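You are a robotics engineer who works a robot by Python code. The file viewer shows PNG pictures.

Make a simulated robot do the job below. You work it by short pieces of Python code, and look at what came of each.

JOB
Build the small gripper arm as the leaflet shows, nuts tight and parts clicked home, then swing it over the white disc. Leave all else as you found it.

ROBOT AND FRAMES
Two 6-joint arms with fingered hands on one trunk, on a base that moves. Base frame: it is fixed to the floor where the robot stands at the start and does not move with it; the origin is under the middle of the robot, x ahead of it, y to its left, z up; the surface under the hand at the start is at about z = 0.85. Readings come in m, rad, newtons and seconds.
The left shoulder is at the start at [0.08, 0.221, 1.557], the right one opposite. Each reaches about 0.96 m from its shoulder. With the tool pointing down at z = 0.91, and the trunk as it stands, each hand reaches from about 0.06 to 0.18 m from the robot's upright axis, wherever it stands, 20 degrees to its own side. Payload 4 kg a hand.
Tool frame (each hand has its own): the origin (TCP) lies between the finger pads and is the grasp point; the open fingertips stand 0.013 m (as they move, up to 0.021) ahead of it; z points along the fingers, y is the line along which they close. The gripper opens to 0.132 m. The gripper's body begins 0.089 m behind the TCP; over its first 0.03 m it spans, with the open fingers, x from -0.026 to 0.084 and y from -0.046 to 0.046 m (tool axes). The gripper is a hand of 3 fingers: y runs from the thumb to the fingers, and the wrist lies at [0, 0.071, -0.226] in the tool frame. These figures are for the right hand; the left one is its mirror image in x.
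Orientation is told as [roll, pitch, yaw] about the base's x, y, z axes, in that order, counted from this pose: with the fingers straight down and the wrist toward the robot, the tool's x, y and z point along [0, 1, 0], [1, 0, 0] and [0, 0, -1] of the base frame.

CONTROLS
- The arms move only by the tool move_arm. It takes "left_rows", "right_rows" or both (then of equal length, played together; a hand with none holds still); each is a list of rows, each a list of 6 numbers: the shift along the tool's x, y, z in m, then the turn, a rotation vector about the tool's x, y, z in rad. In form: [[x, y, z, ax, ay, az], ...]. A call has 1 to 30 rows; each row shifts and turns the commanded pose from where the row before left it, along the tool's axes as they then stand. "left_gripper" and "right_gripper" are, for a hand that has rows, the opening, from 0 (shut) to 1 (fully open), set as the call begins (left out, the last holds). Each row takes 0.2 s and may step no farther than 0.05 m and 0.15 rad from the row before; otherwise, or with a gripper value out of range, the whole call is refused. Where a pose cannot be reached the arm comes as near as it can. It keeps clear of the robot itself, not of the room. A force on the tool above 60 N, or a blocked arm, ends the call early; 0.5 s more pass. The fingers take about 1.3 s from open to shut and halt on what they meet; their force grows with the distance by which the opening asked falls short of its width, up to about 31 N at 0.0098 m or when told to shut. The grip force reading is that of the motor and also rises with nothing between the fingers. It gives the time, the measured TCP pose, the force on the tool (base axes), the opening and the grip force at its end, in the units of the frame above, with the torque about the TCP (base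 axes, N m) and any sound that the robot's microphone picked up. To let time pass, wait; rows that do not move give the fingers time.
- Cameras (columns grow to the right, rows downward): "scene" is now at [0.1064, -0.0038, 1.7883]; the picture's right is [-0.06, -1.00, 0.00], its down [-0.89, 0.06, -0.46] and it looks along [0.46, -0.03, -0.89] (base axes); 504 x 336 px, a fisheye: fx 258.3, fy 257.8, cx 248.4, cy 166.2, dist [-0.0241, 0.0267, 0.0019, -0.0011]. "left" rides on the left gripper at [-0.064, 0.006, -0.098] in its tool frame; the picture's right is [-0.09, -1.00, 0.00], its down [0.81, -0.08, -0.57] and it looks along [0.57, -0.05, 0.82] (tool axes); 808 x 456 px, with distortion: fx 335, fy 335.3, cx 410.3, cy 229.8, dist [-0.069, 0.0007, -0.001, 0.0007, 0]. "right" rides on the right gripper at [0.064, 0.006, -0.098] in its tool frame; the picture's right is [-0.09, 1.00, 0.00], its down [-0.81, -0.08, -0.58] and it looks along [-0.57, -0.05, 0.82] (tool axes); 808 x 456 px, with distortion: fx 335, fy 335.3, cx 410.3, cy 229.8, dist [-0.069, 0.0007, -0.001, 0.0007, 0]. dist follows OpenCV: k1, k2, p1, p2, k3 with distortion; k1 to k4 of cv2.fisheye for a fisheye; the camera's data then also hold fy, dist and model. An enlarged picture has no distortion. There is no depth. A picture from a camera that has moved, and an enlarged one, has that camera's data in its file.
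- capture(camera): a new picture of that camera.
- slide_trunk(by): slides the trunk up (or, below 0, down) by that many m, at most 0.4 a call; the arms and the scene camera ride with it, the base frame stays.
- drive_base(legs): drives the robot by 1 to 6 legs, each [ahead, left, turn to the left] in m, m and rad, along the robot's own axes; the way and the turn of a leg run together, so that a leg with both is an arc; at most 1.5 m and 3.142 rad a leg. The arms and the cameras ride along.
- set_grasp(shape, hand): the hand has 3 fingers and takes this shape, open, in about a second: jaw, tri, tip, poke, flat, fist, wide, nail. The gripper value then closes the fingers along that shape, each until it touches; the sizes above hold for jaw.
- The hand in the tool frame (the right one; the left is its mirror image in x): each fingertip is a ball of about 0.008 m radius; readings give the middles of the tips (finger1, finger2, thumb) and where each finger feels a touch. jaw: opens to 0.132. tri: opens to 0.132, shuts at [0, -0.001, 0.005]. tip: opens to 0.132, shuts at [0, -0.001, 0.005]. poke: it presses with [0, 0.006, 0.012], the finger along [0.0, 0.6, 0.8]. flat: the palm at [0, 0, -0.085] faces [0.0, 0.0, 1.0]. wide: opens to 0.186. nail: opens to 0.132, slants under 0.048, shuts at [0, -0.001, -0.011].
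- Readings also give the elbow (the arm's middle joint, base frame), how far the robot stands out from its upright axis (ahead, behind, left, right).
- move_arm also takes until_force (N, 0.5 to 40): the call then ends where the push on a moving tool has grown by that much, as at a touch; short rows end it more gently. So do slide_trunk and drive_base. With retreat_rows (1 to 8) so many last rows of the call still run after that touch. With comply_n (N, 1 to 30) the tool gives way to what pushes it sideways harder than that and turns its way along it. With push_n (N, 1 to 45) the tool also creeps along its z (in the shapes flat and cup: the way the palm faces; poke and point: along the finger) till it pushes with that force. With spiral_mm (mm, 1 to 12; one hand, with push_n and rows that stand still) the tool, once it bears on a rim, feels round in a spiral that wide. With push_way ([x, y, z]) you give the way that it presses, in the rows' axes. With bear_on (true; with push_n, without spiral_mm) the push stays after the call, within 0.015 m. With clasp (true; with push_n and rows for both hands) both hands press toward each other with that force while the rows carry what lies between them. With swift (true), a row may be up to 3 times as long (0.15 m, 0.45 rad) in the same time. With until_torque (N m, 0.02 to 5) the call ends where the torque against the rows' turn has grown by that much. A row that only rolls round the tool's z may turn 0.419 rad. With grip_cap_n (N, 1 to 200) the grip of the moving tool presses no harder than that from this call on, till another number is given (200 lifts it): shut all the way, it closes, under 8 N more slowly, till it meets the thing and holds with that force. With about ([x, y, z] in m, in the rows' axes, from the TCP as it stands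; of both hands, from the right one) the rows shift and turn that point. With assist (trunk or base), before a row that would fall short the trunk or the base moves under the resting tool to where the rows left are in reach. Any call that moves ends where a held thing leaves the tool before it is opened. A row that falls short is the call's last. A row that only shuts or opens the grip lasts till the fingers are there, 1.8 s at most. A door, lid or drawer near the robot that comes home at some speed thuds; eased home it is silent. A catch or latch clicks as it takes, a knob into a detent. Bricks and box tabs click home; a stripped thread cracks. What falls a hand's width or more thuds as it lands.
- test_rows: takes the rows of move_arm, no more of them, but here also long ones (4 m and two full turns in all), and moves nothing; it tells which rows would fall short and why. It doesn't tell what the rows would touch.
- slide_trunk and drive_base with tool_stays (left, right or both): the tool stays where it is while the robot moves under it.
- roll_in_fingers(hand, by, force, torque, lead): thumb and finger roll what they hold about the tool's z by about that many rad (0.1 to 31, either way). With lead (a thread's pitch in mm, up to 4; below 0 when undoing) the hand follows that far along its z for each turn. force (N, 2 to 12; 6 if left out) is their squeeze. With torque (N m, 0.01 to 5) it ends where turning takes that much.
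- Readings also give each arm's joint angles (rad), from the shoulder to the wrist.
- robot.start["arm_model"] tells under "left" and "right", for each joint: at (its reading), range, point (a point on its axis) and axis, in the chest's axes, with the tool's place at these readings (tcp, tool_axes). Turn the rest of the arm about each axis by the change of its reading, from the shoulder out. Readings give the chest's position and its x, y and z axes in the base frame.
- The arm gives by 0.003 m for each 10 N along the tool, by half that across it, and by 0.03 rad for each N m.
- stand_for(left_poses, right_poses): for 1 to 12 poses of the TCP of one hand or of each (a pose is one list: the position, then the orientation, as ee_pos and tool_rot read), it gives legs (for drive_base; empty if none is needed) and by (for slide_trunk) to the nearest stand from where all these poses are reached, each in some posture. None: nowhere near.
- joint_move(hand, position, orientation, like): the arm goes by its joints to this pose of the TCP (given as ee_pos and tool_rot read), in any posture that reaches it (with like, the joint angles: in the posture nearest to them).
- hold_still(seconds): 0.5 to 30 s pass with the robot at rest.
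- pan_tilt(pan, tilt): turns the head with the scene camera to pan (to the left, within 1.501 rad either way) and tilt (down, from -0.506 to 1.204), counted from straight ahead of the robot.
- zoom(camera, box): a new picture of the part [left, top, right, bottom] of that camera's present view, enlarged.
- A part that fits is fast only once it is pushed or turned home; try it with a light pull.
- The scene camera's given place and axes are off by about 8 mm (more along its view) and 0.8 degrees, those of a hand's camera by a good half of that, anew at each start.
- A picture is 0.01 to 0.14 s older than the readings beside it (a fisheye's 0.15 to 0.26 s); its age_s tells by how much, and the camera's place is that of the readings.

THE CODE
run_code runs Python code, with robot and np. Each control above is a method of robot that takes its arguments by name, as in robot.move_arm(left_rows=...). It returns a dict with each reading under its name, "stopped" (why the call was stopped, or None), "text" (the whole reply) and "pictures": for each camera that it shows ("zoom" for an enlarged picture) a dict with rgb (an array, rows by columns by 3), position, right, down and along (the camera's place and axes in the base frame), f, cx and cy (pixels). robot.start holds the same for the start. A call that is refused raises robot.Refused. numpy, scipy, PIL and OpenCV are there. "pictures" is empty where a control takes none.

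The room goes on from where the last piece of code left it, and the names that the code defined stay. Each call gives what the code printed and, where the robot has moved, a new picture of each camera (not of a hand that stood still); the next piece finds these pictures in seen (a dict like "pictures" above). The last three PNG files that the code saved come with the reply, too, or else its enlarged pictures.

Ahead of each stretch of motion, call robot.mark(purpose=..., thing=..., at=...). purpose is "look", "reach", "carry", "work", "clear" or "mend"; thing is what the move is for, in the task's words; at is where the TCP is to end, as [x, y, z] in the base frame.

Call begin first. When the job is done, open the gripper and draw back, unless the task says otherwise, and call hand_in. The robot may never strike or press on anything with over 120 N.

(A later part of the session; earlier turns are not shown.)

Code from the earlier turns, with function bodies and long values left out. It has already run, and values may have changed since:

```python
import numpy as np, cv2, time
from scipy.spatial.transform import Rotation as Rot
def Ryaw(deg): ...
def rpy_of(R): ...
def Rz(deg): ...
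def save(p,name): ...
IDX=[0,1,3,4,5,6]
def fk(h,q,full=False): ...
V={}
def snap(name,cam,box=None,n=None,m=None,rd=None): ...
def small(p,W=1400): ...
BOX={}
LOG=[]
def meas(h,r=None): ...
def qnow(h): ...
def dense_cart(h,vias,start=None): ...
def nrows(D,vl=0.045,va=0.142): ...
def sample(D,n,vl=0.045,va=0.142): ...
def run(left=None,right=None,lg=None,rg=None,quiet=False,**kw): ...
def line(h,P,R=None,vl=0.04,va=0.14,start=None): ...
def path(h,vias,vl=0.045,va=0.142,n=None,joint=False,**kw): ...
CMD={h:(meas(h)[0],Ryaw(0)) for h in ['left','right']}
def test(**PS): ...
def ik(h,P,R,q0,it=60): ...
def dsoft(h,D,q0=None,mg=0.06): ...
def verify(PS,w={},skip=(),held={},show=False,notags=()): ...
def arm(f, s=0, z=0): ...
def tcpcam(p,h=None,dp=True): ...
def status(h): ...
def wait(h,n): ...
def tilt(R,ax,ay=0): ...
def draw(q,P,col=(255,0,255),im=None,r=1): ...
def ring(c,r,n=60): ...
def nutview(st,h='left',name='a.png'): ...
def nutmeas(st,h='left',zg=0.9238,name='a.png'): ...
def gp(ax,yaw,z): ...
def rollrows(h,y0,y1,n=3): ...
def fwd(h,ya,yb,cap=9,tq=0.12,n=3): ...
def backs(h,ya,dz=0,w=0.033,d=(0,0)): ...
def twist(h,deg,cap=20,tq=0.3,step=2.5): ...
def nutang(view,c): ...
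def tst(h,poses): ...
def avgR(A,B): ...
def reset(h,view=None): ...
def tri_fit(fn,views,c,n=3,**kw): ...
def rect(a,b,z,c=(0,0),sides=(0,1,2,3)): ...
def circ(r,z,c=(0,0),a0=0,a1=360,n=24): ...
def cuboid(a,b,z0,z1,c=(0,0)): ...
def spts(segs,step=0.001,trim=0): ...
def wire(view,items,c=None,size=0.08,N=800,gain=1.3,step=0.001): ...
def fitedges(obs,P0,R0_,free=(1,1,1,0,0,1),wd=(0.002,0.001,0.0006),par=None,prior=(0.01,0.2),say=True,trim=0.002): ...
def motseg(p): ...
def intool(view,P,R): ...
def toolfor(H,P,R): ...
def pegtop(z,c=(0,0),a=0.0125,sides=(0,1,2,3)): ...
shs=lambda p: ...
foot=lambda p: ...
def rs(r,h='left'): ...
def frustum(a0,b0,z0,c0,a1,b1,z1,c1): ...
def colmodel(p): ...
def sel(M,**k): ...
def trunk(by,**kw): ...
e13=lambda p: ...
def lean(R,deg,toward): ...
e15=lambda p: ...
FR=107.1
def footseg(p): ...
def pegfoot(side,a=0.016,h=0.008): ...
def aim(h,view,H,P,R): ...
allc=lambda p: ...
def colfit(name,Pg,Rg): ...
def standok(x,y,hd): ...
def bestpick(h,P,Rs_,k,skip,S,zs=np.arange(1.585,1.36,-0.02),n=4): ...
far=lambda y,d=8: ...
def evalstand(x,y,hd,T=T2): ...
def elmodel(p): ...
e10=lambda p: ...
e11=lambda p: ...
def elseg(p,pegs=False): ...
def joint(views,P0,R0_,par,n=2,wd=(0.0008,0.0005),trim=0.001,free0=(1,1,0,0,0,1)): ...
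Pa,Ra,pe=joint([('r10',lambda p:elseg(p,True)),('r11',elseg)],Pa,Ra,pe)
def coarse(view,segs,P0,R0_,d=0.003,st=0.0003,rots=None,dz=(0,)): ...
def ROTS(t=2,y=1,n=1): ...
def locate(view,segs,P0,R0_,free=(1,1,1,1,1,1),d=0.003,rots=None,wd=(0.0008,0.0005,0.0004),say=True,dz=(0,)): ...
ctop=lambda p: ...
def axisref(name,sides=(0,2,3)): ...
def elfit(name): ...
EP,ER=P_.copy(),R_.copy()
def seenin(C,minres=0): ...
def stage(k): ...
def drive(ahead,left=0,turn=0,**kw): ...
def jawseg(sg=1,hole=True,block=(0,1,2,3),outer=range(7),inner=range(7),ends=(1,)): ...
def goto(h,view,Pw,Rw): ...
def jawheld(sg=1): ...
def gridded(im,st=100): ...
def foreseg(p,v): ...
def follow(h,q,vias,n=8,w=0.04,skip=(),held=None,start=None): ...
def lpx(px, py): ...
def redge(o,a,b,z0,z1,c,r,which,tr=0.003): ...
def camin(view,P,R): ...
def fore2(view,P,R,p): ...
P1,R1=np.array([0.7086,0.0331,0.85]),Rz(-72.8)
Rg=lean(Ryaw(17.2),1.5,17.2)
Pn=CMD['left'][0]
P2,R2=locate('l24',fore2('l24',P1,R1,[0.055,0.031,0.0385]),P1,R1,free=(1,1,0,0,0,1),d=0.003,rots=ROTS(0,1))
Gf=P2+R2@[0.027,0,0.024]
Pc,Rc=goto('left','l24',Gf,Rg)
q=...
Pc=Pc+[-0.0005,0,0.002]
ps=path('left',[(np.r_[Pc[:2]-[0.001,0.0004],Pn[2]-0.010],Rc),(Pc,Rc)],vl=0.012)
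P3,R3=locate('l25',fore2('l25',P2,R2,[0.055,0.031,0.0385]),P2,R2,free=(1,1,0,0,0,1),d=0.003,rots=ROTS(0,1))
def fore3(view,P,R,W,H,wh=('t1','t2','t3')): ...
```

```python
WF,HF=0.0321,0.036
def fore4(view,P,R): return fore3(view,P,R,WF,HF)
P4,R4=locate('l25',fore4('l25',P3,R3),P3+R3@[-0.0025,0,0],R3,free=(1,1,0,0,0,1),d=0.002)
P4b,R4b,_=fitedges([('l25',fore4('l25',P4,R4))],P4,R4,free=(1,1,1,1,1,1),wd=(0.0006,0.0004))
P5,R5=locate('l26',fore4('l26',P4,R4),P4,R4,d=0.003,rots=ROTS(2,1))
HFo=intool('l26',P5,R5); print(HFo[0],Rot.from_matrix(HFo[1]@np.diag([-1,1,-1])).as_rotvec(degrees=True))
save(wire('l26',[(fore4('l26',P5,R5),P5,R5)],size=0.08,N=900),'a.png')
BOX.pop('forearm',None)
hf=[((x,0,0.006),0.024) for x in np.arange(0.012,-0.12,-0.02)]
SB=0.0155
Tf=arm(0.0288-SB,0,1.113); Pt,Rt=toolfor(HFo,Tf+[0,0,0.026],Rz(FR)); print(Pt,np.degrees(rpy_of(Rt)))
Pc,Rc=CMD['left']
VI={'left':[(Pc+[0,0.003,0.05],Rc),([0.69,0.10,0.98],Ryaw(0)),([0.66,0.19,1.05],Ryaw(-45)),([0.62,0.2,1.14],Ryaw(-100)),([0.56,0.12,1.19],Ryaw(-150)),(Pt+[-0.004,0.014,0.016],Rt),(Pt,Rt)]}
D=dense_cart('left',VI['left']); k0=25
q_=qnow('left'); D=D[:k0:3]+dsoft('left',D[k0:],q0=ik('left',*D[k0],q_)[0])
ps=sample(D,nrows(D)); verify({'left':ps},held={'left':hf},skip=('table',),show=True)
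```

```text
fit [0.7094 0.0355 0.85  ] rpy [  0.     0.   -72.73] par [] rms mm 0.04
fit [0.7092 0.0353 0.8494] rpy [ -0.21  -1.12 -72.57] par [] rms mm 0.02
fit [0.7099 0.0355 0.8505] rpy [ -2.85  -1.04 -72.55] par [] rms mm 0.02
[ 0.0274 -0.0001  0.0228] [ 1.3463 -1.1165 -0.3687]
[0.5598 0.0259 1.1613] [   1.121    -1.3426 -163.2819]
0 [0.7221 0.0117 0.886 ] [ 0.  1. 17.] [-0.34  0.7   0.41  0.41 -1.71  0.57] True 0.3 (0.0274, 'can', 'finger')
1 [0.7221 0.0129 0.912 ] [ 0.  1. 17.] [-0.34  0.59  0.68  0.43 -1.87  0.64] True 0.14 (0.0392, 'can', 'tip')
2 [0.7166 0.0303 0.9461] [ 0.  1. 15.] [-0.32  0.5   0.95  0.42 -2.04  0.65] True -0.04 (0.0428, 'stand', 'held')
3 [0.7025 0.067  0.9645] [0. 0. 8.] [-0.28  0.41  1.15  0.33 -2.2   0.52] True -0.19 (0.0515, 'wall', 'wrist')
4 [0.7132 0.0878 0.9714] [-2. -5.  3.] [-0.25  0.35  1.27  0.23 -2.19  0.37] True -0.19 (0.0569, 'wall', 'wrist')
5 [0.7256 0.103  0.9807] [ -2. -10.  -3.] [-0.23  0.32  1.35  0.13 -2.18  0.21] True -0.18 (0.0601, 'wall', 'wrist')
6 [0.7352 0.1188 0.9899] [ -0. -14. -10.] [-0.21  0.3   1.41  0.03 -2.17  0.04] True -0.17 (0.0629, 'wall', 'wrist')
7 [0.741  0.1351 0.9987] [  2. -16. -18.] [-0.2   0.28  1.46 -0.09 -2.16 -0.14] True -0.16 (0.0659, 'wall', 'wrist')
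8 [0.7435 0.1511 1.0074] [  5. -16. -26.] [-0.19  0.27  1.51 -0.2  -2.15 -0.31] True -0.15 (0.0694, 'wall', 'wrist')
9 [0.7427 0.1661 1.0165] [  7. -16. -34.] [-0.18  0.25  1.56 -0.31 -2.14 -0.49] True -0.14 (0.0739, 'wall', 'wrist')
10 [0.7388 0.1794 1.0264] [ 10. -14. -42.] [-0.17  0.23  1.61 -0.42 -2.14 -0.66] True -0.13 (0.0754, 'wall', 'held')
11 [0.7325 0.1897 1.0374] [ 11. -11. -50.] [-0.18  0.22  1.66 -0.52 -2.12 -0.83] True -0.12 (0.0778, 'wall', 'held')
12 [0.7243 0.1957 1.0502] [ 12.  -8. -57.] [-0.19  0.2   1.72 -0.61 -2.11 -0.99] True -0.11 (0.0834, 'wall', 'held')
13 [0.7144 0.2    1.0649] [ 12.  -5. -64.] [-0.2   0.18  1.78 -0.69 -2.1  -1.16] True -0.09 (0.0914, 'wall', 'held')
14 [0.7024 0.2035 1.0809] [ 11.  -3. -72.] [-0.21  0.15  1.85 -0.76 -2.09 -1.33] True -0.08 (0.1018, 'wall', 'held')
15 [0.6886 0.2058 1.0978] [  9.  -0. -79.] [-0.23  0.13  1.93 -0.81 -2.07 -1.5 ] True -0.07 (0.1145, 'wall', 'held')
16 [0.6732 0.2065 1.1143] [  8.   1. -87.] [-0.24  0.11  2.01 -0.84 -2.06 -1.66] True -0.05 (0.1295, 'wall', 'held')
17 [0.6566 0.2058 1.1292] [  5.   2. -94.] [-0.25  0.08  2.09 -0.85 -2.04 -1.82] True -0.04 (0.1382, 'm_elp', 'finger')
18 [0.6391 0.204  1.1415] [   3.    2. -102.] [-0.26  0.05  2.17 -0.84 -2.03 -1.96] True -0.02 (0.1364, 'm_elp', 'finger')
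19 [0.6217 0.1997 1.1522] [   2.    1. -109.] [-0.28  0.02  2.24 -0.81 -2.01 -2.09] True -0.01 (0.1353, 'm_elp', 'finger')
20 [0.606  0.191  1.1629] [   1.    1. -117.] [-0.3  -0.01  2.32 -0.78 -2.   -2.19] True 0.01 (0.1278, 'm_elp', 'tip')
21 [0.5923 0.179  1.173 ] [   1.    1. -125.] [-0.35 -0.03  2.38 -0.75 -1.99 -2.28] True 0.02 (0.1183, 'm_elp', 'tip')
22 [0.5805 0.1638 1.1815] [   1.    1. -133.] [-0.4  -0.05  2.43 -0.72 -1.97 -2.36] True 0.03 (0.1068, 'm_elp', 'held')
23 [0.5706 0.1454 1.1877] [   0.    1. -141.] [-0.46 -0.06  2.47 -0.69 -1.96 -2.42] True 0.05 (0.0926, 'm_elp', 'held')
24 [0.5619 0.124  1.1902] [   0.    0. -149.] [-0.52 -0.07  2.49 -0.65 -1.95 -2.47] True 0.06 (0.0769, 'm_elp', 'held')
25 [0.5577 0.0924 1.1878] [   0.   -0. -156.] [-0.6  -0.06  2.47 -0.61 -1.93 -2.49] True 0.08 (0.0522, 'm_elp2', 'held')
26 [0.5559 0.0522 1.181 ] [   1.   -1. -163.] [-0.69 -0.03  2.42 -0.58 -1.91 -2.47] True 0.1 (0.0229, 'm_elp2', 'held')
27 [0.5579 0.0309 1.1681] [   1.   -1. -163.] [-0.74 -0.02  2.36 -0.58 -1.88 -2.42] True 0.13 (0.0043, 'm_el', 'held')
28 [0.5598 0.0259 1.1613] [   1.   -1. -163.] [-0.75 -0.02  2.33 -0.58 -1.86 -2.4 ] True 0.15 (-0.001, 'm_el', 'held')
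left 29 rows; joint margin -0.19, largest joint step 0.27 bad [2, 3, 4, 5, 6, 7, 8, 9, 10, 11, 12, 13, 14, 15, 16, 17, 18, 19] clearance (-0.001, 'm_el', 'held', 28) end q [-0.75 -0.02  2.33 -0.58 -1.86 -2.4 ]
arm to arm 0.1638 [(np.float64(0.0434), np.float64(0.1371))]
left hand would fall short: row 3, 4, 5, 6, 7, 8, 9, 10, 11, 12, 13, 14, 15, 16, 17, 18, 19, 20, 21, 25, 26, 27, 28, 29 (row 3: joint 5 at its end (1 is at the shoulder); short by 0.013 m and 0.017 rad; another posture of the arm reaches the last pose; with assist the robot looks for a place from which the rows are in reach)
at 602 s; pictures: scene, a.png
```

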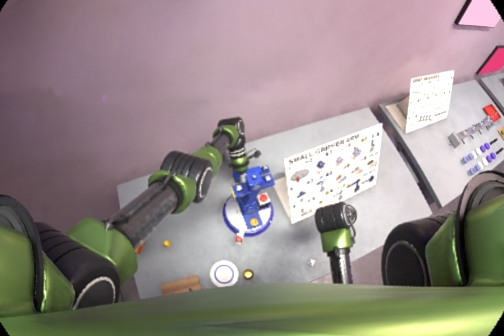

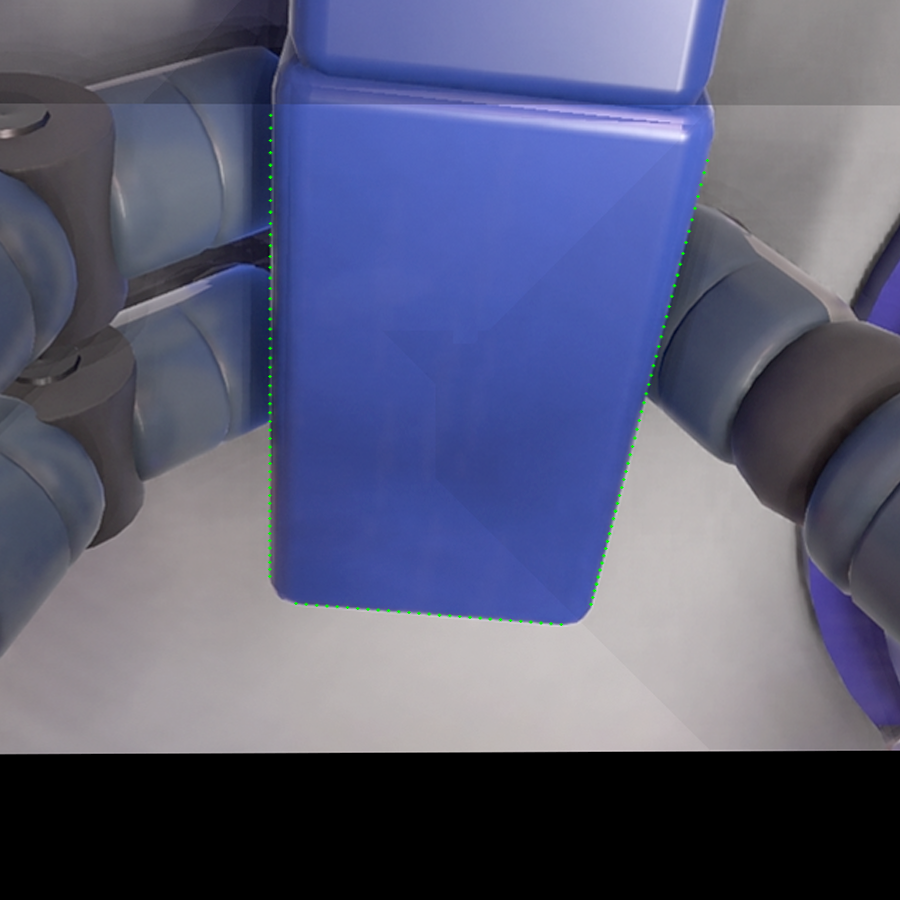

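```python
RB=Rot.from_euler('y',1.1,degrees=True).as_matrix()   # the level block reads pitched by -1.1 degrees
def unbias(P,R,c=np.array([0.02,0,HF])): return P+R@c-R@RB@c,R@RB
HFo=intool('l26',*unbias(P5,R5)); print(HFo[0],Rot.from_matrix(HFo[1]@np.diag([-1,1,-1])).as_rotvec(degrees=True))
Pt,Rt=toolfor(HFo,Tf+[0,0,0.027],Rz(FR))
VI={'left':[(Pc+[0,0.003,0.045],Rc),([0.675,0.10,0.97],Ryaw(0)),([0.63,0.19,1.04],Ryaw(-48)),([0.61,0.2,1.12],Ryaw(-100)),([0.56,0.13,1.175],Ryaw(-148)),(Pt+[-0.008,0.026,0.012],Rt),(Pt,Rt)]}
D=dense_cart('left',VI['left']); k0=6
D=D[:k0:3]+dsoft('left',D[k0:],q0=ik('left',*D[k0],q_)[0],mg=0.08)
ps=sample(D,nrows(D)); verify({'left':ps},held={'left':hf},skip=('table',),show=True)
```

```text
[ 0.0281 -0.0001  0.0224] [ 1.3498 -0.0165 -0.3558]
0 [0.7221 0.0117 0.8861] [ 0.  1. 17.] [-0.34  0.69  0.41  0.41 -1.71  0.57] True 0.3 (0.0275, 'can', 'finger')
1 [0.7221 0.0133 0.9124] [ 0.  1. 17.] [-0.34  0.59  0.69  0.43 -1.87  0.64] True 0.14 (0.0392, 'can', 'tip')
2 [0.7356 0.0231 0.9351] [-3. -4. 17.] [-0.32  0.49  0.94  0.41 -1.93  0.65] True 0.08 (0.035, 'can', 'tip')
3 [0.7466 0.0424 0.9446] [ -6. -10.  14.] [-0.29  0.41  1.12  0.35 -1.93  0.55] True 0.08 (0.029, 'can', 'held')
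4 [0.7535 0.0636 0.9538] [ -7. -16.  10.] [-0.26  0.34  1.26  0.27 -1.93  0.43] True 0.08 (0.0292, 'can', 'held')
5 [0.7605 0.0806 0.9646] [ -6. -21.   3.] [-0.24  0.29  1.35  0.19 -1.93  0.29] True 0.08 (0.0336, 'can', 'held')
6 [0.7665 0.095  0.9754] [ -4. -25.  -4.] [-0.23  0.26  1.42  0.1  -1.93  0.15] True 0.08 (0.0417, 'can', 'held')
7 [0.7698 0.1096 0.985 ] [ -0. -28. -12.] [-0.22  0.24  1.48  0.   -1.93  0.  ] True 0.08 (0.0499, 'can', 'held')
8 [0.7705 0.124  0.9936] [  4. -29. -21.] [-0.21  0.22  1.53 -0.09 -1.93 -0.15] True 0.08 (0.0584, 'can', 'held')
9 [0.7687 0.1383 1.0017] [  9. -28. -30.] [-0.2   0.2   1.57 -0.19 -1.93 -0.3 ] True 0.08 (0.0595, 'wall', 'held')
10 [0.7645 0.1522 1.0096] [ 13. -26. -39.] [-0.2   0.18  1.62 -0.29 -1.93 -0.45] True 0.08 (0.0585, 'wall', 'held')
11 [0.7582 0.1654 1.0177] [ 16. -23. -47.] [-0.19  0.16  1.66 -0.38 -1.93 -0.6 ] True 0.08 (0.0601, 'wall', 'held')
12 [0.7498 0.1771 1.0265] [ 18. -19. -54.] [-0.19  0.14  1.71 -0.47 -1.93 -0.75] True 0.08 (0.0643, 'wall', 'held')
13 [0.7397 0.1866 1.0365] [ 19. -15. -61.] [-0.2   0.12  1.75 -0.56 -1.93 -0.9 ] True 0.08 (0.0708, 'wall', 'held')
14 [0.7285 0.1927 1.0484] [ 19. -10. -68.] [-0.21  0.11  1.81 -0.63 -1.93 -1.06] True 0.08 (0.0796, 'wall', 'held')
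15 [0.7158 0.1979 1.0619] [ 18.  -6. -74.] [-0.22  0.09  1.86 -0.7  -1.93 -1.21] True 0.08 (0.0902, 'wall', 'held')
16 [0.7015 0.2022 1.0768] [ 16.  -2. -81.] [-0.23  0.07  1.93 -0.76 -1.93 -1.38] True 0.08 (0.103, 'wall', 'held')
17 [0.6852 0.2051 1.0925] [ 13.   1. -88.] [-0.25  0.05  2.   -0.81 -1.93 -1.55] True 0.08 (0.1181, 'wall', 'held')
18 [0.6673 0.206  1.1078] [ 10.   3. -95.] [-0.26  0.03  2.07 -0.83 -1.93 -1.71] True 0.08 (0.1354, 'm_elp', 'finger')
19 [0.6479 0.2051 1.1213] [   7.    3. -102.] [-0.27  0.01  2.14 -0.82 -1.93 -1.87] True 0.08 (0.131, 'm_elp', 'finger')
20 [0.628  0.2015 1.1332] [   4.    3. -110.] [-0.28 -0.02  2.22 -0.8  -1.93 -2.01] True 0.08 (0.1288, 'm_elp', 'finger')
21 [0.61   0.1928 1.1459] [   2.    2. -118.] [-0.31 -0.05  2.29 -0.77 -1.93 -2.13] True 0.08 (0.122, 'm_elp', 'finger')
22 [0.5941 0.1801 1.1578] [   1.    1. -126.] [-0.35 -0.07  2.36 -0.74 -1.93 -2.24] True 0.08 (0.1133, 'm_elp', 'tip')
23 [0.5796 0.1644 1.1674] [   1.    1. -133.] [-0.4  -0.09  2.42 -0.7  -1.93 -2.32] True 0.08 (0.1011, 'm_elp', 'held')
24 [0.5661 0.1462 1.1732] [   0.    0. -141.] [-0.46 -0.1   2.46 -0.67 -1.93 -2.39] True 0.08 (0.0852, 'm_elp', 'held')
25 [0.5592 0.1264 1.175 ] [   0.   -0. -149.] [-0.52 -0.11  2.47 -0.63 -1.9  -2.44] True 0.09 (0.0691, 'm_elp', 'held')
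26 [0.5547 0.0972 1.1749] [   0.   -1. -157.] [-0.59 -0.09  2.46 -0.59 -1.89 -2.48] True 0.1 (0.0481, 'm_elp', 'held')
27 [0.5519 0.0572 1.1744] [   0.   -1. -163.] [-0.69 -0.05  2.41 -0.58 -1.89 -2.48] True 0.11 (0.0198, 'm_elp2', 'held')
28 [0.5567 0.0332 1.1667] [   0.   -1. -163.] [-0.74 -0.02  2.35 -0.6  -1.89 -2.43] True 0.12 (0.0047, 'm_elp2', 'held')
29 [0.5597 0.0261 1.1624] [   0.   -1. -163.] [-0.75 -0.01  2.32 -0.6  -1.88 -2.41] True 0.13 (-0.0006, 'm_el', 'held')
left 30 rows; joint margin 0.08, largest joint step 0.28 bad [] clearance (-0.0006, 'm_el', 'held', 29) end q [-0.75 -0.01  2.32 -0.6  -1.88 -2.41]
arm to arm 0.1633 [(np.float64(0.0401), np.float64(0.1388))]
every row is in reach
at 602 s; pictures: scene
```

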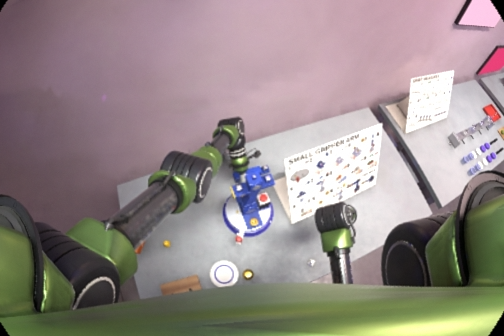

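```python
Pt,Rt=toolfor(HFo,arm(0.0288-SB+0.005,0,1.113+0.028),Rz(FR)); Pt=Pt+[0.003,0.002,0]
VI={'left':[(Pc+[0,0.003,0.045],Rc),([0.675,0.10,0.975],Ryaw(0)),([0.63,0.19,1.04],Ryaw(-48)),([0.61,0.2,1.12],Ryaw(-100)),([0.565,0.135,1.175],Ryaw(-148)),(Pt+[-0.008,0.026,0.010],Rt),(Pt,Rt)]}
D=dense_cart('left',VI['left']); D=D[:k0:3]+dsoft('left',D[k0:],q0=ik('left',*D[k0],q_)[0],mg=0.08)
ps=sample(D,min(30,nrows(D))); verify({'left':ps},held={'left':hf},skip=('table',))
robot.mark(purpose='carry',thing='forearm',at=[float(v) for v in Pt-[0,0,0.028]])
r=run(left=ps)
snap('l27','left'); save(small(V['l27']),'a.png'); status('left')
```

```text
left 30 rows; joint margin 0.08, largest joint step 0.28 bad [] clearance (0.0014, 'm_elp2', 'held', 29) end q [-0.73 -0.01  2.34 -0.59 -1.87 -2.43]
arm to arm 0.1701 [(np.float64(0.0398), np.float64(0.1393))]
every row is in reach
t=609.0 stopped: None {'left_touch': [[-0.0118, 0.0158, 0.0049], [0.0121, 0.0158, 0.0048], [0.0005, -0.0155, 0.0032]], 'right_touch': [[0.0111, 0.0071, 0.0037], [-0.0115, 0.008, 0.0043], [-0.0002, -0.01, 0.0023]], "left joints allow a turn about the tool's z of": [0.698, -0.175]}
  left [0.5559 0.0312 1.1625] [   0.17   -1.32 -163.24] err mm [-5.3 -1.7 -0.9] F [0.8, -0.1, -0.9] M [-0.04, 0.01, 0.0] w 0.0272 grip 30.9 q [-0.75 -0.03  2.35 -0.6  -1.88 -2.41] chest z 1.5598
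left cam tcp [0.5557 0.0332 1.1614] [   0.05   -1.41 -163.21] | read [0.5559 0.0312 1.1625] [   0.17   -1.32 -163.24] | cmd [0.5612 0.0329 1.1634] [   0.02   -1.35 -163.26] | cam-cmd [-5.6  0.3 -2. ] read-cmd [-5.3 -1.7 -0.9]
at 609 s; pictures: scene, left, a.png
```

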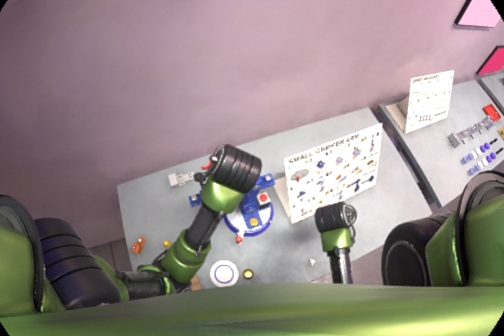

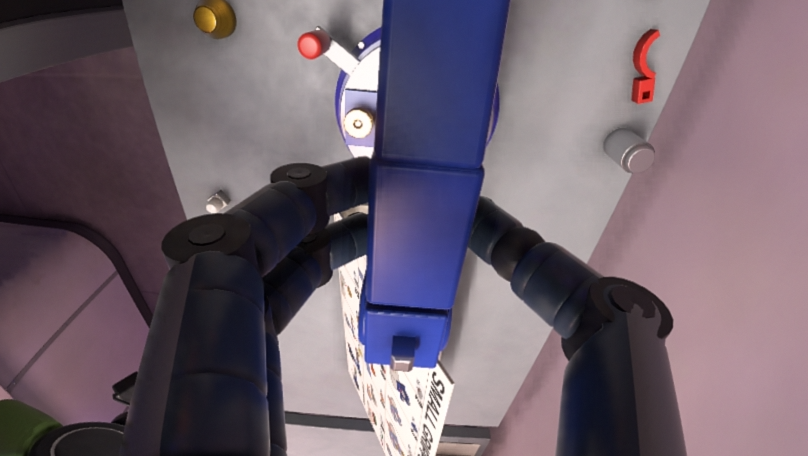

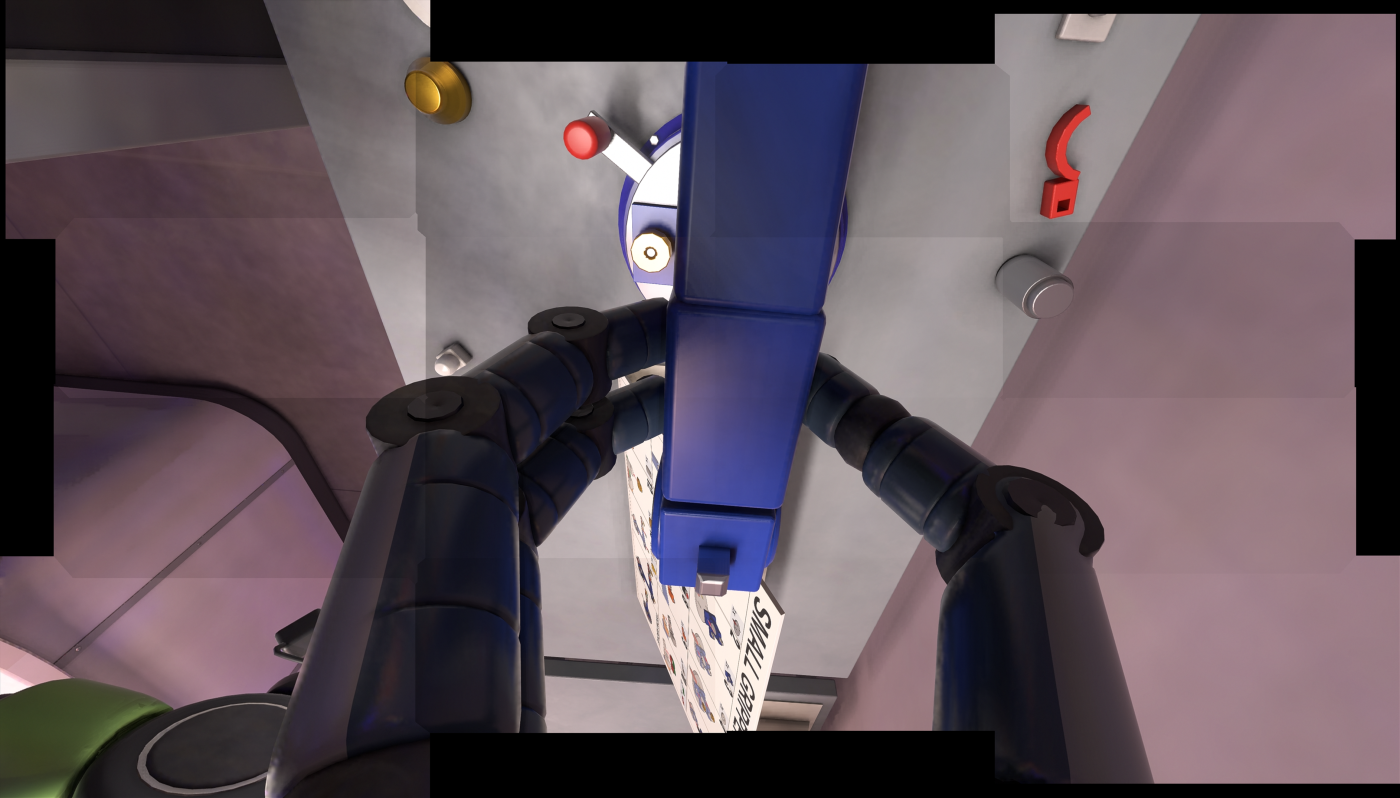

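```python
print(pe*1000,EP,Rot.from_matrix(ER).as_euler('xyz',degrees=True))
Pt_,Rt_=tcpcam('l27'); Ph,Rh=Pt_+Rt_@HFo[0],Rt_@HFo[1]
P6,R6=locate('l27',fore4('l27',Ph,Rh),Ph,Rh@RB.T,d=0.0012); P6,R6=unbias(P6,R6); H6=intool('l27',P6,R6); print(H6[0],Rot.from_matrix(H6[1]@np.diag([-1,1,-1])).as_rotvec(degrees=True))
a,b,h=pe[:3]
def eltop(view,P,R): return redge(camin(view,P,R),pe[0],pe[1],0,pe[2],(0,0),0.0025,['t1','t2','t3'])
S=eltop('l27',EP,ER)+rect(pe[7],pe[7],pe[8])+rect(0.0098,0.0098,pe[2],sides=(0,))+rect(a,b,h-0.002,sides=(0,))
q=wire('l27',[(S,EP,ER),(fore4('l27',P6,R6),P6,R6,(255,255,0))],c=EP+[0,0.01,0.06],size=0.075,N=1100,gain=1.6); save(q,'a.png')
```

```text
[39.8885 36.4029 58.7497 35.6278 61.7468 66.1136  8.7016 10.1399 70.4251] [ 0.5756 -0.0295  1.1048] [  0.1432   0.123  107.1032]
fit [0.5632 0.006  1.1392] rpy [  0.52   0.78 106.82] par [] rms mm 0.03
[0.0288 0.0001 0.0219] [ 0.893   1.8252 -0.0012]
at 609 s; pictures: a.png
```

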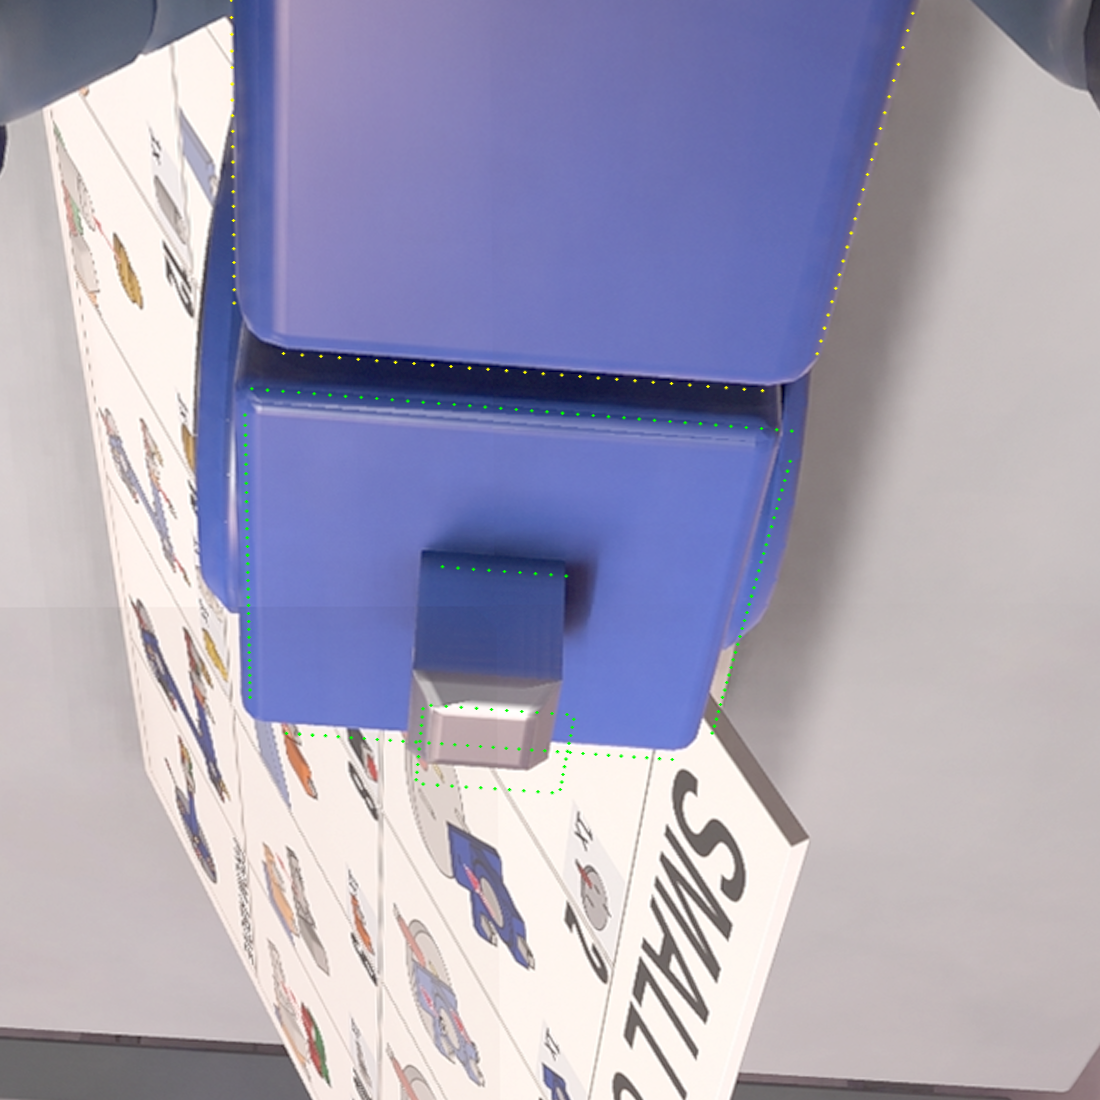

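```python
def el2(view,P,R,a=0.040,b=0.036,h=0.059,r=0.0025,hp=0.012,w=0.01,wt=0.0066):
    S=redge(camin(view,P,R),a,b,0,h,(0,0),r,['t1','t2','t3'])
    t1,t2,t3=S; m=lambda s,u:s[0]+(s[1]-s[0])*u
    return [(m(t1,.55),m(t1,1)),(m(t3,0),m(t3,.2)),(m(t2,0),m(t2,.3)),(m(t2,.72),m(t2,1))]+[((w/2,-w/2,h),(w/2,w/2,h)),((w/2,-w/2,h),(w/2,-w/2,h+hp-0.002)),((w/2,w/2,h),(w/2,w/2,h+hp-0.002))]+rect(wt,wt,h+hp,sides=(1,2,3))
for zz in (1.102,1.104,1.106):
    P_=np.r_[EP[:2],zz]; P7,R7=locate('l27',el2('l27',P_,Rz(FR)),P_,Rz(FR),free=(1,1,0,0,0,1),d=0.004,rots=ROTS(0,1))
P7,R7,pp=fitedges([('l27',lambda p:el2('l27',P7,R7,hp=p[0],w=p[1],wt=p[2]))],P7,R7,free=(1,1,1,0,0,1),par=[0.012,0.01,0.0066],wd=(0.0008,0.0005,0.0004),trim=0.001)
q=wire('l27',[(el2('l27',P7,R7,hp=pp[0],w=pp[1],wt=pp[2]),P7,R7)],c=EP+[0,0.005,0.06],size=0.05,N=1100,gain=1.6,step=0.0005); save(q,'a.png')
```

```text
fit [ 0.5755 -0.0322  1.102 ] rpy [  0.     0.   106.17] par [] rms mm 0.05
fit [ 0.5747 -0.029   1.104 ] rpy [  0.     0.   106.98] par [] rms mm 0.06
fit [ 0.5737 -0.0261  1.106 ] rpy [  0.     0.   107.71] par [] rms mm 0.05
fit [ 0.5743 -0.0279  1.1048] rpy [  0.    0.  107.1] par [11.68 10.02  7.46] rms mm 0.02
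at 609 s; pictures: a.png
```

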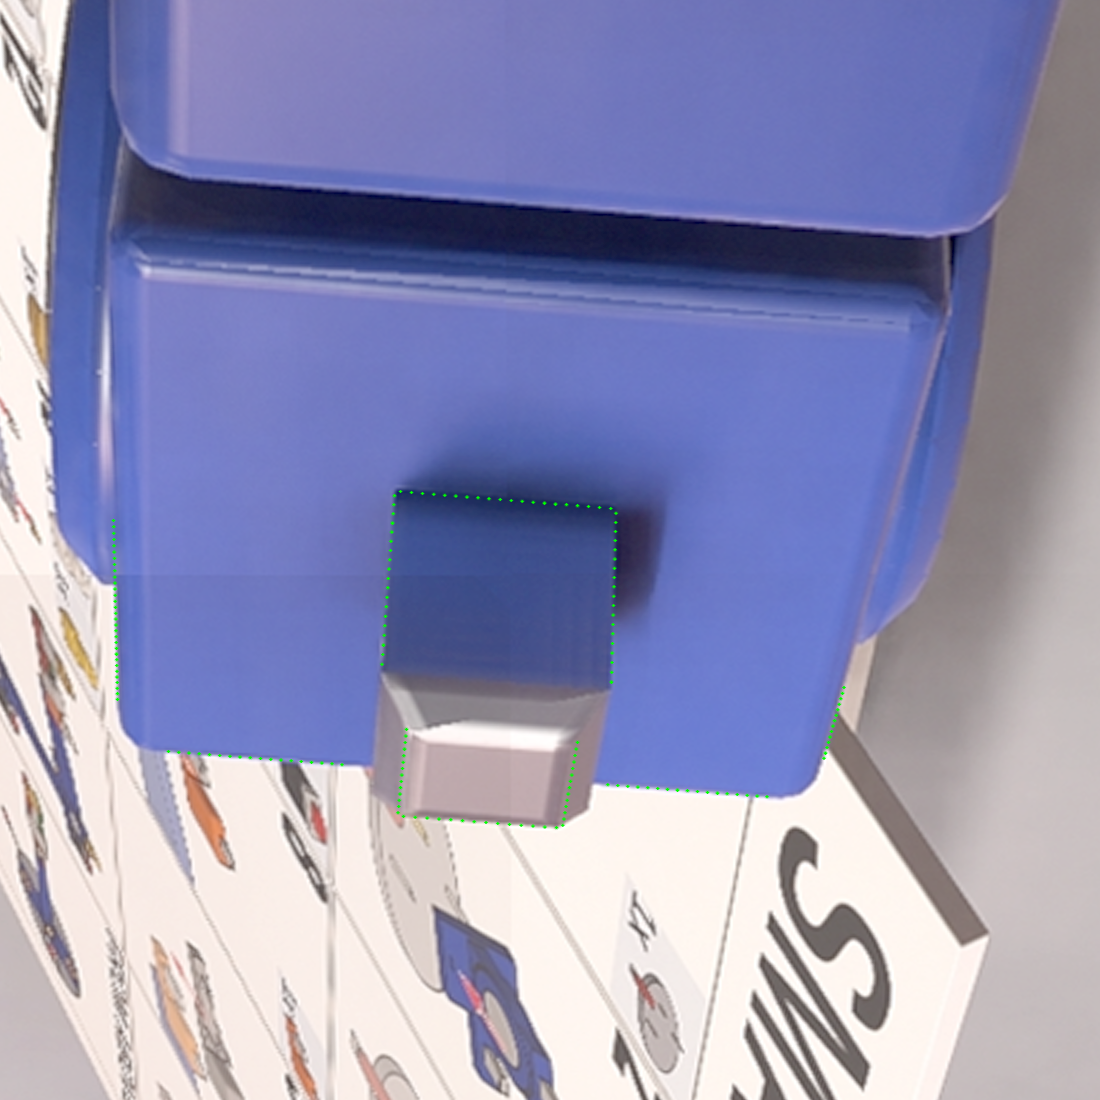

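```python
PE2=pp.copy()
def both(name,Pe,Hh,say=True):
    snap(name,'left',box=[300,100,520,430],n=1,m=3)
    Pt_,Rt_=tcpcam(name); Ph,Rh=Pt_+Rt_@Hh[0],Rt_@Hh[1]; c=np.array([0.02,0,HF]); Ph,Rh=Ph+Rh@c-Rh@RB.T@c,Rh@RB.T
    Pa,Ra=unbias(*locate(name,fore4(name,Ph,Rh),Ph,Rh,d=0.0009))
    f=lambda P,R:el2(name,P,R,hp=PE2[0],w=PE2[1],wt=PE2[2])
    Pb,Rb=locate(name,f(Pe,Rz(FR)),Pe,Rz(FR),free=(1,1,1,0,0,1),d=0.0021,wd=(0.0008,0.0005,0.0004,0.0004))
    d=Rz(-FR)@(Pa+Ra@[SB,0,0]-(Pb+Rz(FR)@[0.044,0,0.0269])); print('socket minus peg top (front, left, up) mm',(d*1000).round(2),'turn',Rot.from_matrix(Rb.T@Ra).as_rotvec(degrees=True).round(2))
    return Pa,Ra,Pb,Rb,f
T=P7+Rz(FR)@[0.044-SB,0,0.0269+0.003]
Pc,Rc=aim('left','l27',H6,T,Rz(FR)); print(Pc-CMD['left'][0])
r=run(left=line('left',Pc,Rc,vl=0.004),until_force=3)
Pa,Ra,Pb,Rb,f_=both('l28',P7,H6)
q=wire('l28',[(f_(Pb,Rb),Pb,Rb)],c=EP+[0,0.005,0.06],size=0.06,N=900,gain=1.6,step=0.0005); save(q,'a.png')
```

```text
[ 0.0024 -0.0069 -0.004 ]
t=610.1 stopped: None {'left_touch': [[-0.012, 0.016, 0.0054], [0.0118, 0.0157, 0.0051], [0.0, -0.016, 0.0027]], 'right_touch': [[0.0113, 0.0082, 0.0042], [-0.0112, 0.0078, 0.0036], [0.0006, -0.0098, 0.0041]], "left joints allow a turn about the tool's z of": [0.698, -0.175]}
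  left [0.5598 0.0237 1.157 ] [  -1.78   -0.86 -163.18] err mm [-3.8 -2.3 -2.5] F [-0.8, 0.0, -1.3] M [-0.05, -0.01, 0.0] w 0.0272 grip 31.1 q [-0.78 -0.    2.31 -0.64 -1.89 -2.41] chest z 1.5598
fit [ 0.5662 -0.0023  1.1351] rpy [ -0.01  -0.82 106.84] par [] rms mm 0.03
fit [ 0.5745 -0.0291  1.105 ] rpy [  0.     0.   107.26] par [] rms mm 0.02
socket minus peg top (front, left, up) mm [-1.17 -0.05  3.55] turn [-0.01  0.28 -0.42]
at 610 s; pictures: scene, left, a.png
```

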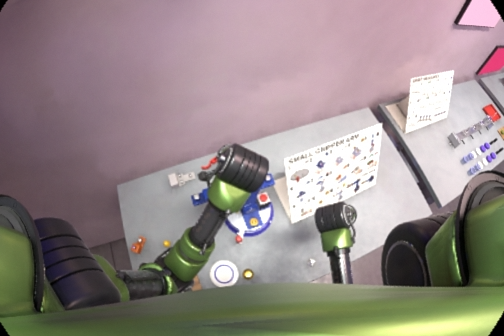

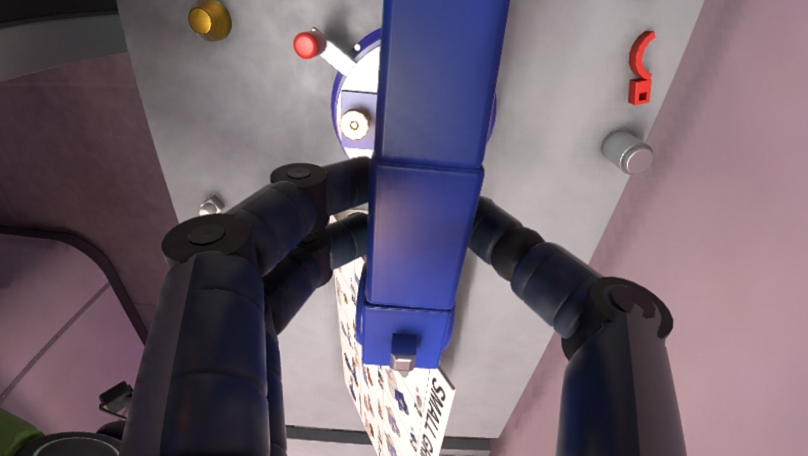

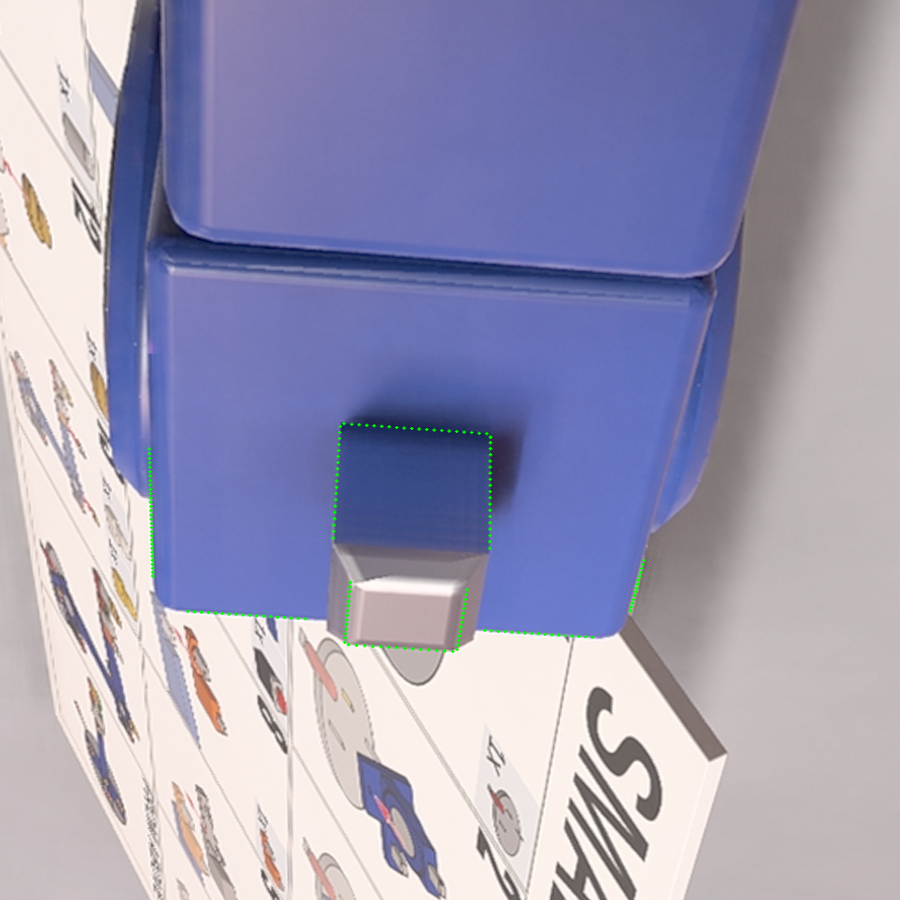

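```python
H8=intool('l28',Pa,Ra)
T=Pb+Rz(FR)@[0.044-SB,0,0.0269+0.0015]; Pc,Rc=aim('left','l28',H8,T,Rz(FR+0.1)); print((Pc-CMD['left'][0])*1000)
ps=line('left',Pc,Rc,vl=0.0015)+[(Pc-[0,0,0.0012*k],Rc) for k in range(1,8)]+[(Pc-[0,0,0.0084+0.002*k],Rc) for k in range(1,6)]
r=run(left=ps,until_force=3); rs(r)
Pa,Ra,Pb,Rb,f_=both('l29',Pb,H8)
q=wire('l29',[(f_(Pb,Rb),Pb,Rb),(fore4('l29',Pa,Ra),Pa,Ra)],c=EP+[0,0.015,0.05],size=0.09,N=900,gain=1.6,step=0.0005); save(q,'a.png')
```

```text
[-0.456   0.9732 -1.9893]
t=611.7 stopped: stopped in row 5 (left hand): the force on the tool changed by as much as was asked; the commanded pose now lies on the row's line, as far along as the tool got {'left_touch': [[-0.012, 0.0164, 0.0053], [0.0107, 0.0164, 0.0048], [0.0004, -0.0158, 0.0026]], 'right_touch': [[0.0113, 0.0079, 0.0033], [-0.0105, 0.0083, 0.0035], [-0.0002, -0.0107, 0.0024]], "left joints allow a turn about the tool's z of": [0.698, -0.175], 'stopped in row 5 (left hand)': "the force on the tool changed by as much as was asked; the commanded pose now lies on the row's line, as far along as the tool got"}
  left [0.5585 0.0245 1.1567] [  -1.83   -0.8  -162.61] err mm [-4.6 -2.5 17.6] F [-0.1, 0.0, 0.3] M [-0.05, 0.0, -0.02] w 0.0279 grip 31.3 q [-0.78 -0.01  2.31 -0.64 -1.89 -2.4 ] chest z 1.5598
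t 611.7 z [0.5585, 0.0245, 1.1567] F [-0.1, 0.0, 0.3] mean None M [-0.05, 0.0, -0.02] heard None stopped in row 5 (left hand): the force on the tool changed 
fit [ 0.5668 -0.0012  1.134 ] rpy [  0.69  -0.02 107.4 ] par [] rms mm 0.02
fit [ 0.5751 -0.029   1.1048] rpy [  0.     0.   106.91] par [] rms mm 0.02
socket minus peg top (front, left, up) mm [-0.16 -0.26  2.42] turn [0.68 1.08 0.49]
at 612 s; pictures: scene, a.png
```

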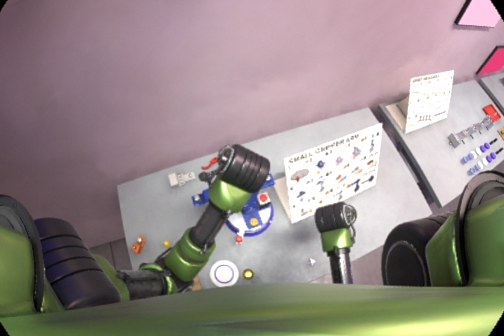

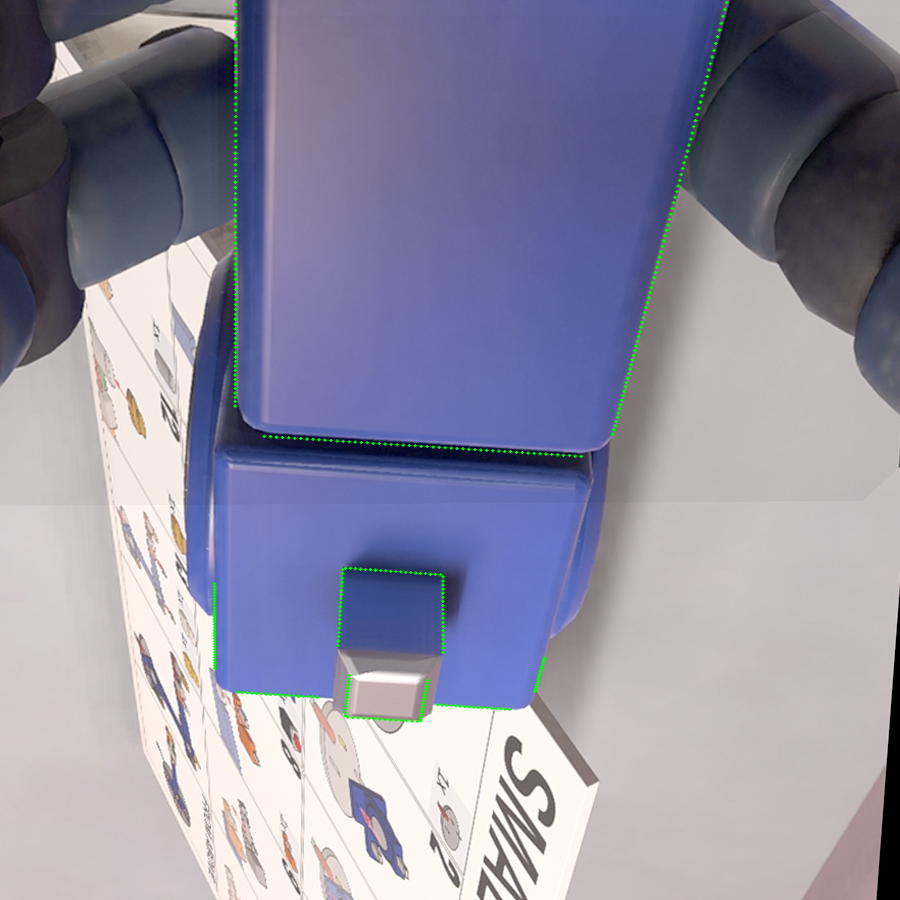

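```python
reset('left','l29'); print(CMD['left'][0],meas('left')[0])
# the command lies a few mm off the true place, so rows are kept relative from here on
Pc,Rc=CMD['left']
robot.mark(purpose='work',thing='forearm',at=[float(Pc[0]),float(Pc[1]),float(Pc[2]-0.018)])
ps=[(Pc-[0,0,0.0008*k],Rc) for k in range(1,4)]; ps+=[ps[-1]]*4
r=run(left=ps,until_force=9); rs(r)
Pa,Ra,Pb,Rb,f_=both('l30',Pb,H8)
```

```text
[0.5588 0.0253 1.1566] [0.5585 0.0245 1.1567]
t=613.2 stopped: None {'left_mean force': [0.2, 0.72, 3.03], 'left_touch': [[-0.0123, 0.016, 0.0045], [0.012, 0.0145, 0.005], [0.0003, -0.0172, 0.0026]], 'right_mean force': [0.21, 0.07, -0.2], 'right_touch': [[0.0112, 0.0078, 0.004], [-0.0114, 0.0065, 0.0038], [0.0003, -0.0098, 0.0027]], "left joints allow a turn about the tool's z of": [0.698, -0.175]}
  left [0.5582 0.0247 1.1562] [  -1.78   -0.69 -162.55] err mm [-0.6 -0.6  2. ] F [0.4, 0.2, 3.0] M [-0.11, -0.03, 0.0] w 0.0274 grip 30.8 q [-0.78 -0.01  2.31 -0.64 -1.88 -2.4 ] chest z 1.5598
t 613.2 z [0.5582, 0.0247, 1.1562] F [0.4, 0.2, 3.0] mean [0.2, 0.72, 3.03] M [-0.11, -0.03, 0.0] heard None 
fit [ 0.5659 -0.0014  1.1342] rpy [  0.64   0.65 107.48] par [] rms mm 0.02
fit [ 0.5741 -0.0294  1.1048] rpy [  0.     0.   107.04] par [] rms mm 0.03
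socket minus peg top (front, left, up) mm [-0.03 -0.25  2.36] turn [0.63 1.75 0.45]
at 613 s; pictures: scene, 1030_zoom.png, 1031_zoom.png, 1032_zoom.png
```

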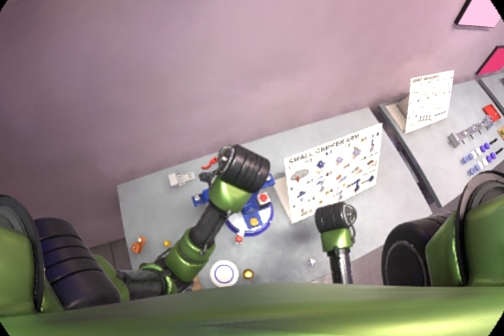

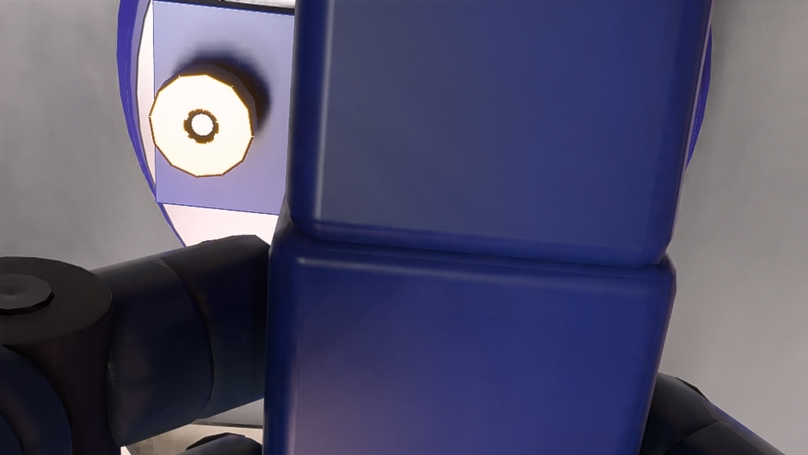

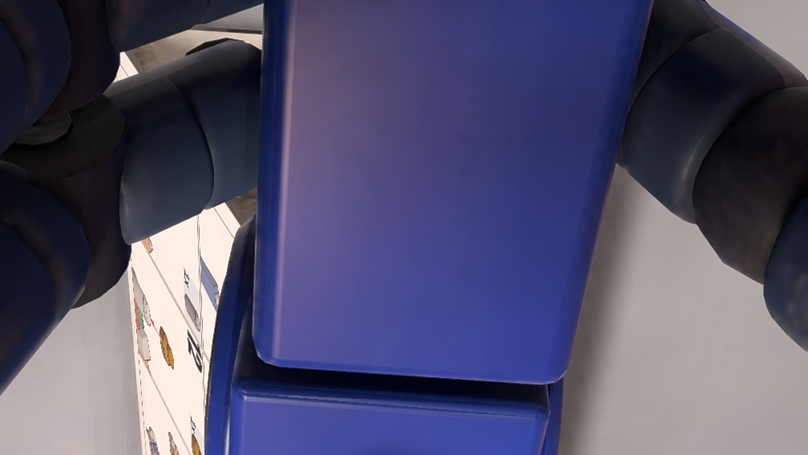

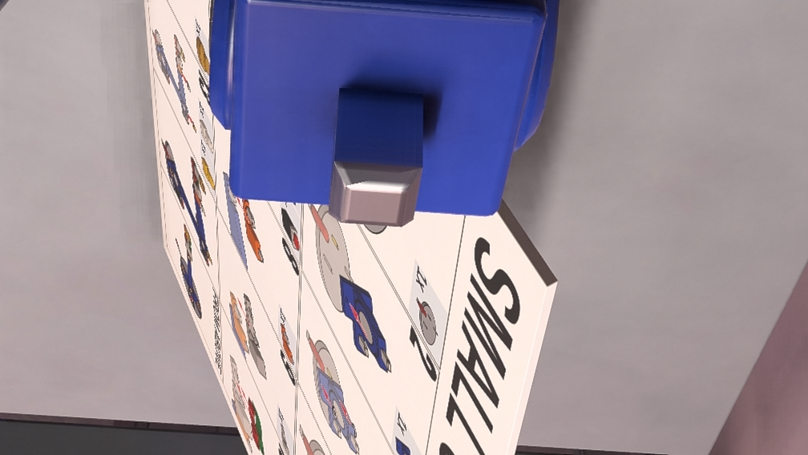

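```python
r=robot.capture(camera='left'); print([k for k in r.keys()])
def avgft(h,n=12):
    F=[];M=[]
    for k in range(n):
        r=robot.capture(camera=h)
        if h+'_moment' not in r: return None
        F.append(r[h+'_ft_force']);M.append(r[h+'_moment'])
    return np.mean(F,0),np.mean(M,0),np.std(F,0),np.std(M,0)
print(avgft('left'))
for c_,r_,_ in LOG[-5:]: print(r_['clock'],r_['left_ft_force'],r_['left_moment'],r_.get('left_mean force'))
```

```text
['stopped', 'text', 'taken', 'pictures']
None
602.4 [-0.7, -0.9, -0.1] [0.0, 0.04, -0.02] [0.05, 0.08, 0.06]
609.0 [0.8, -0.1, -0.9] [-0.04, 0.01, 0.0] None
610.1 [-0.8, 0.0, -1.3] [-0.05, -0.01, 0.0] None
611.7 [-0.1, 0.0, 0.3] [-0.05, 0.0, -0.02] None
613.2 [0.4, 0.2, 3.0] [-0.11, -0.03, 0.0] [0.2, 0.72, 3.03]
at 613 s; pictures: none, as the robot has not moved
```

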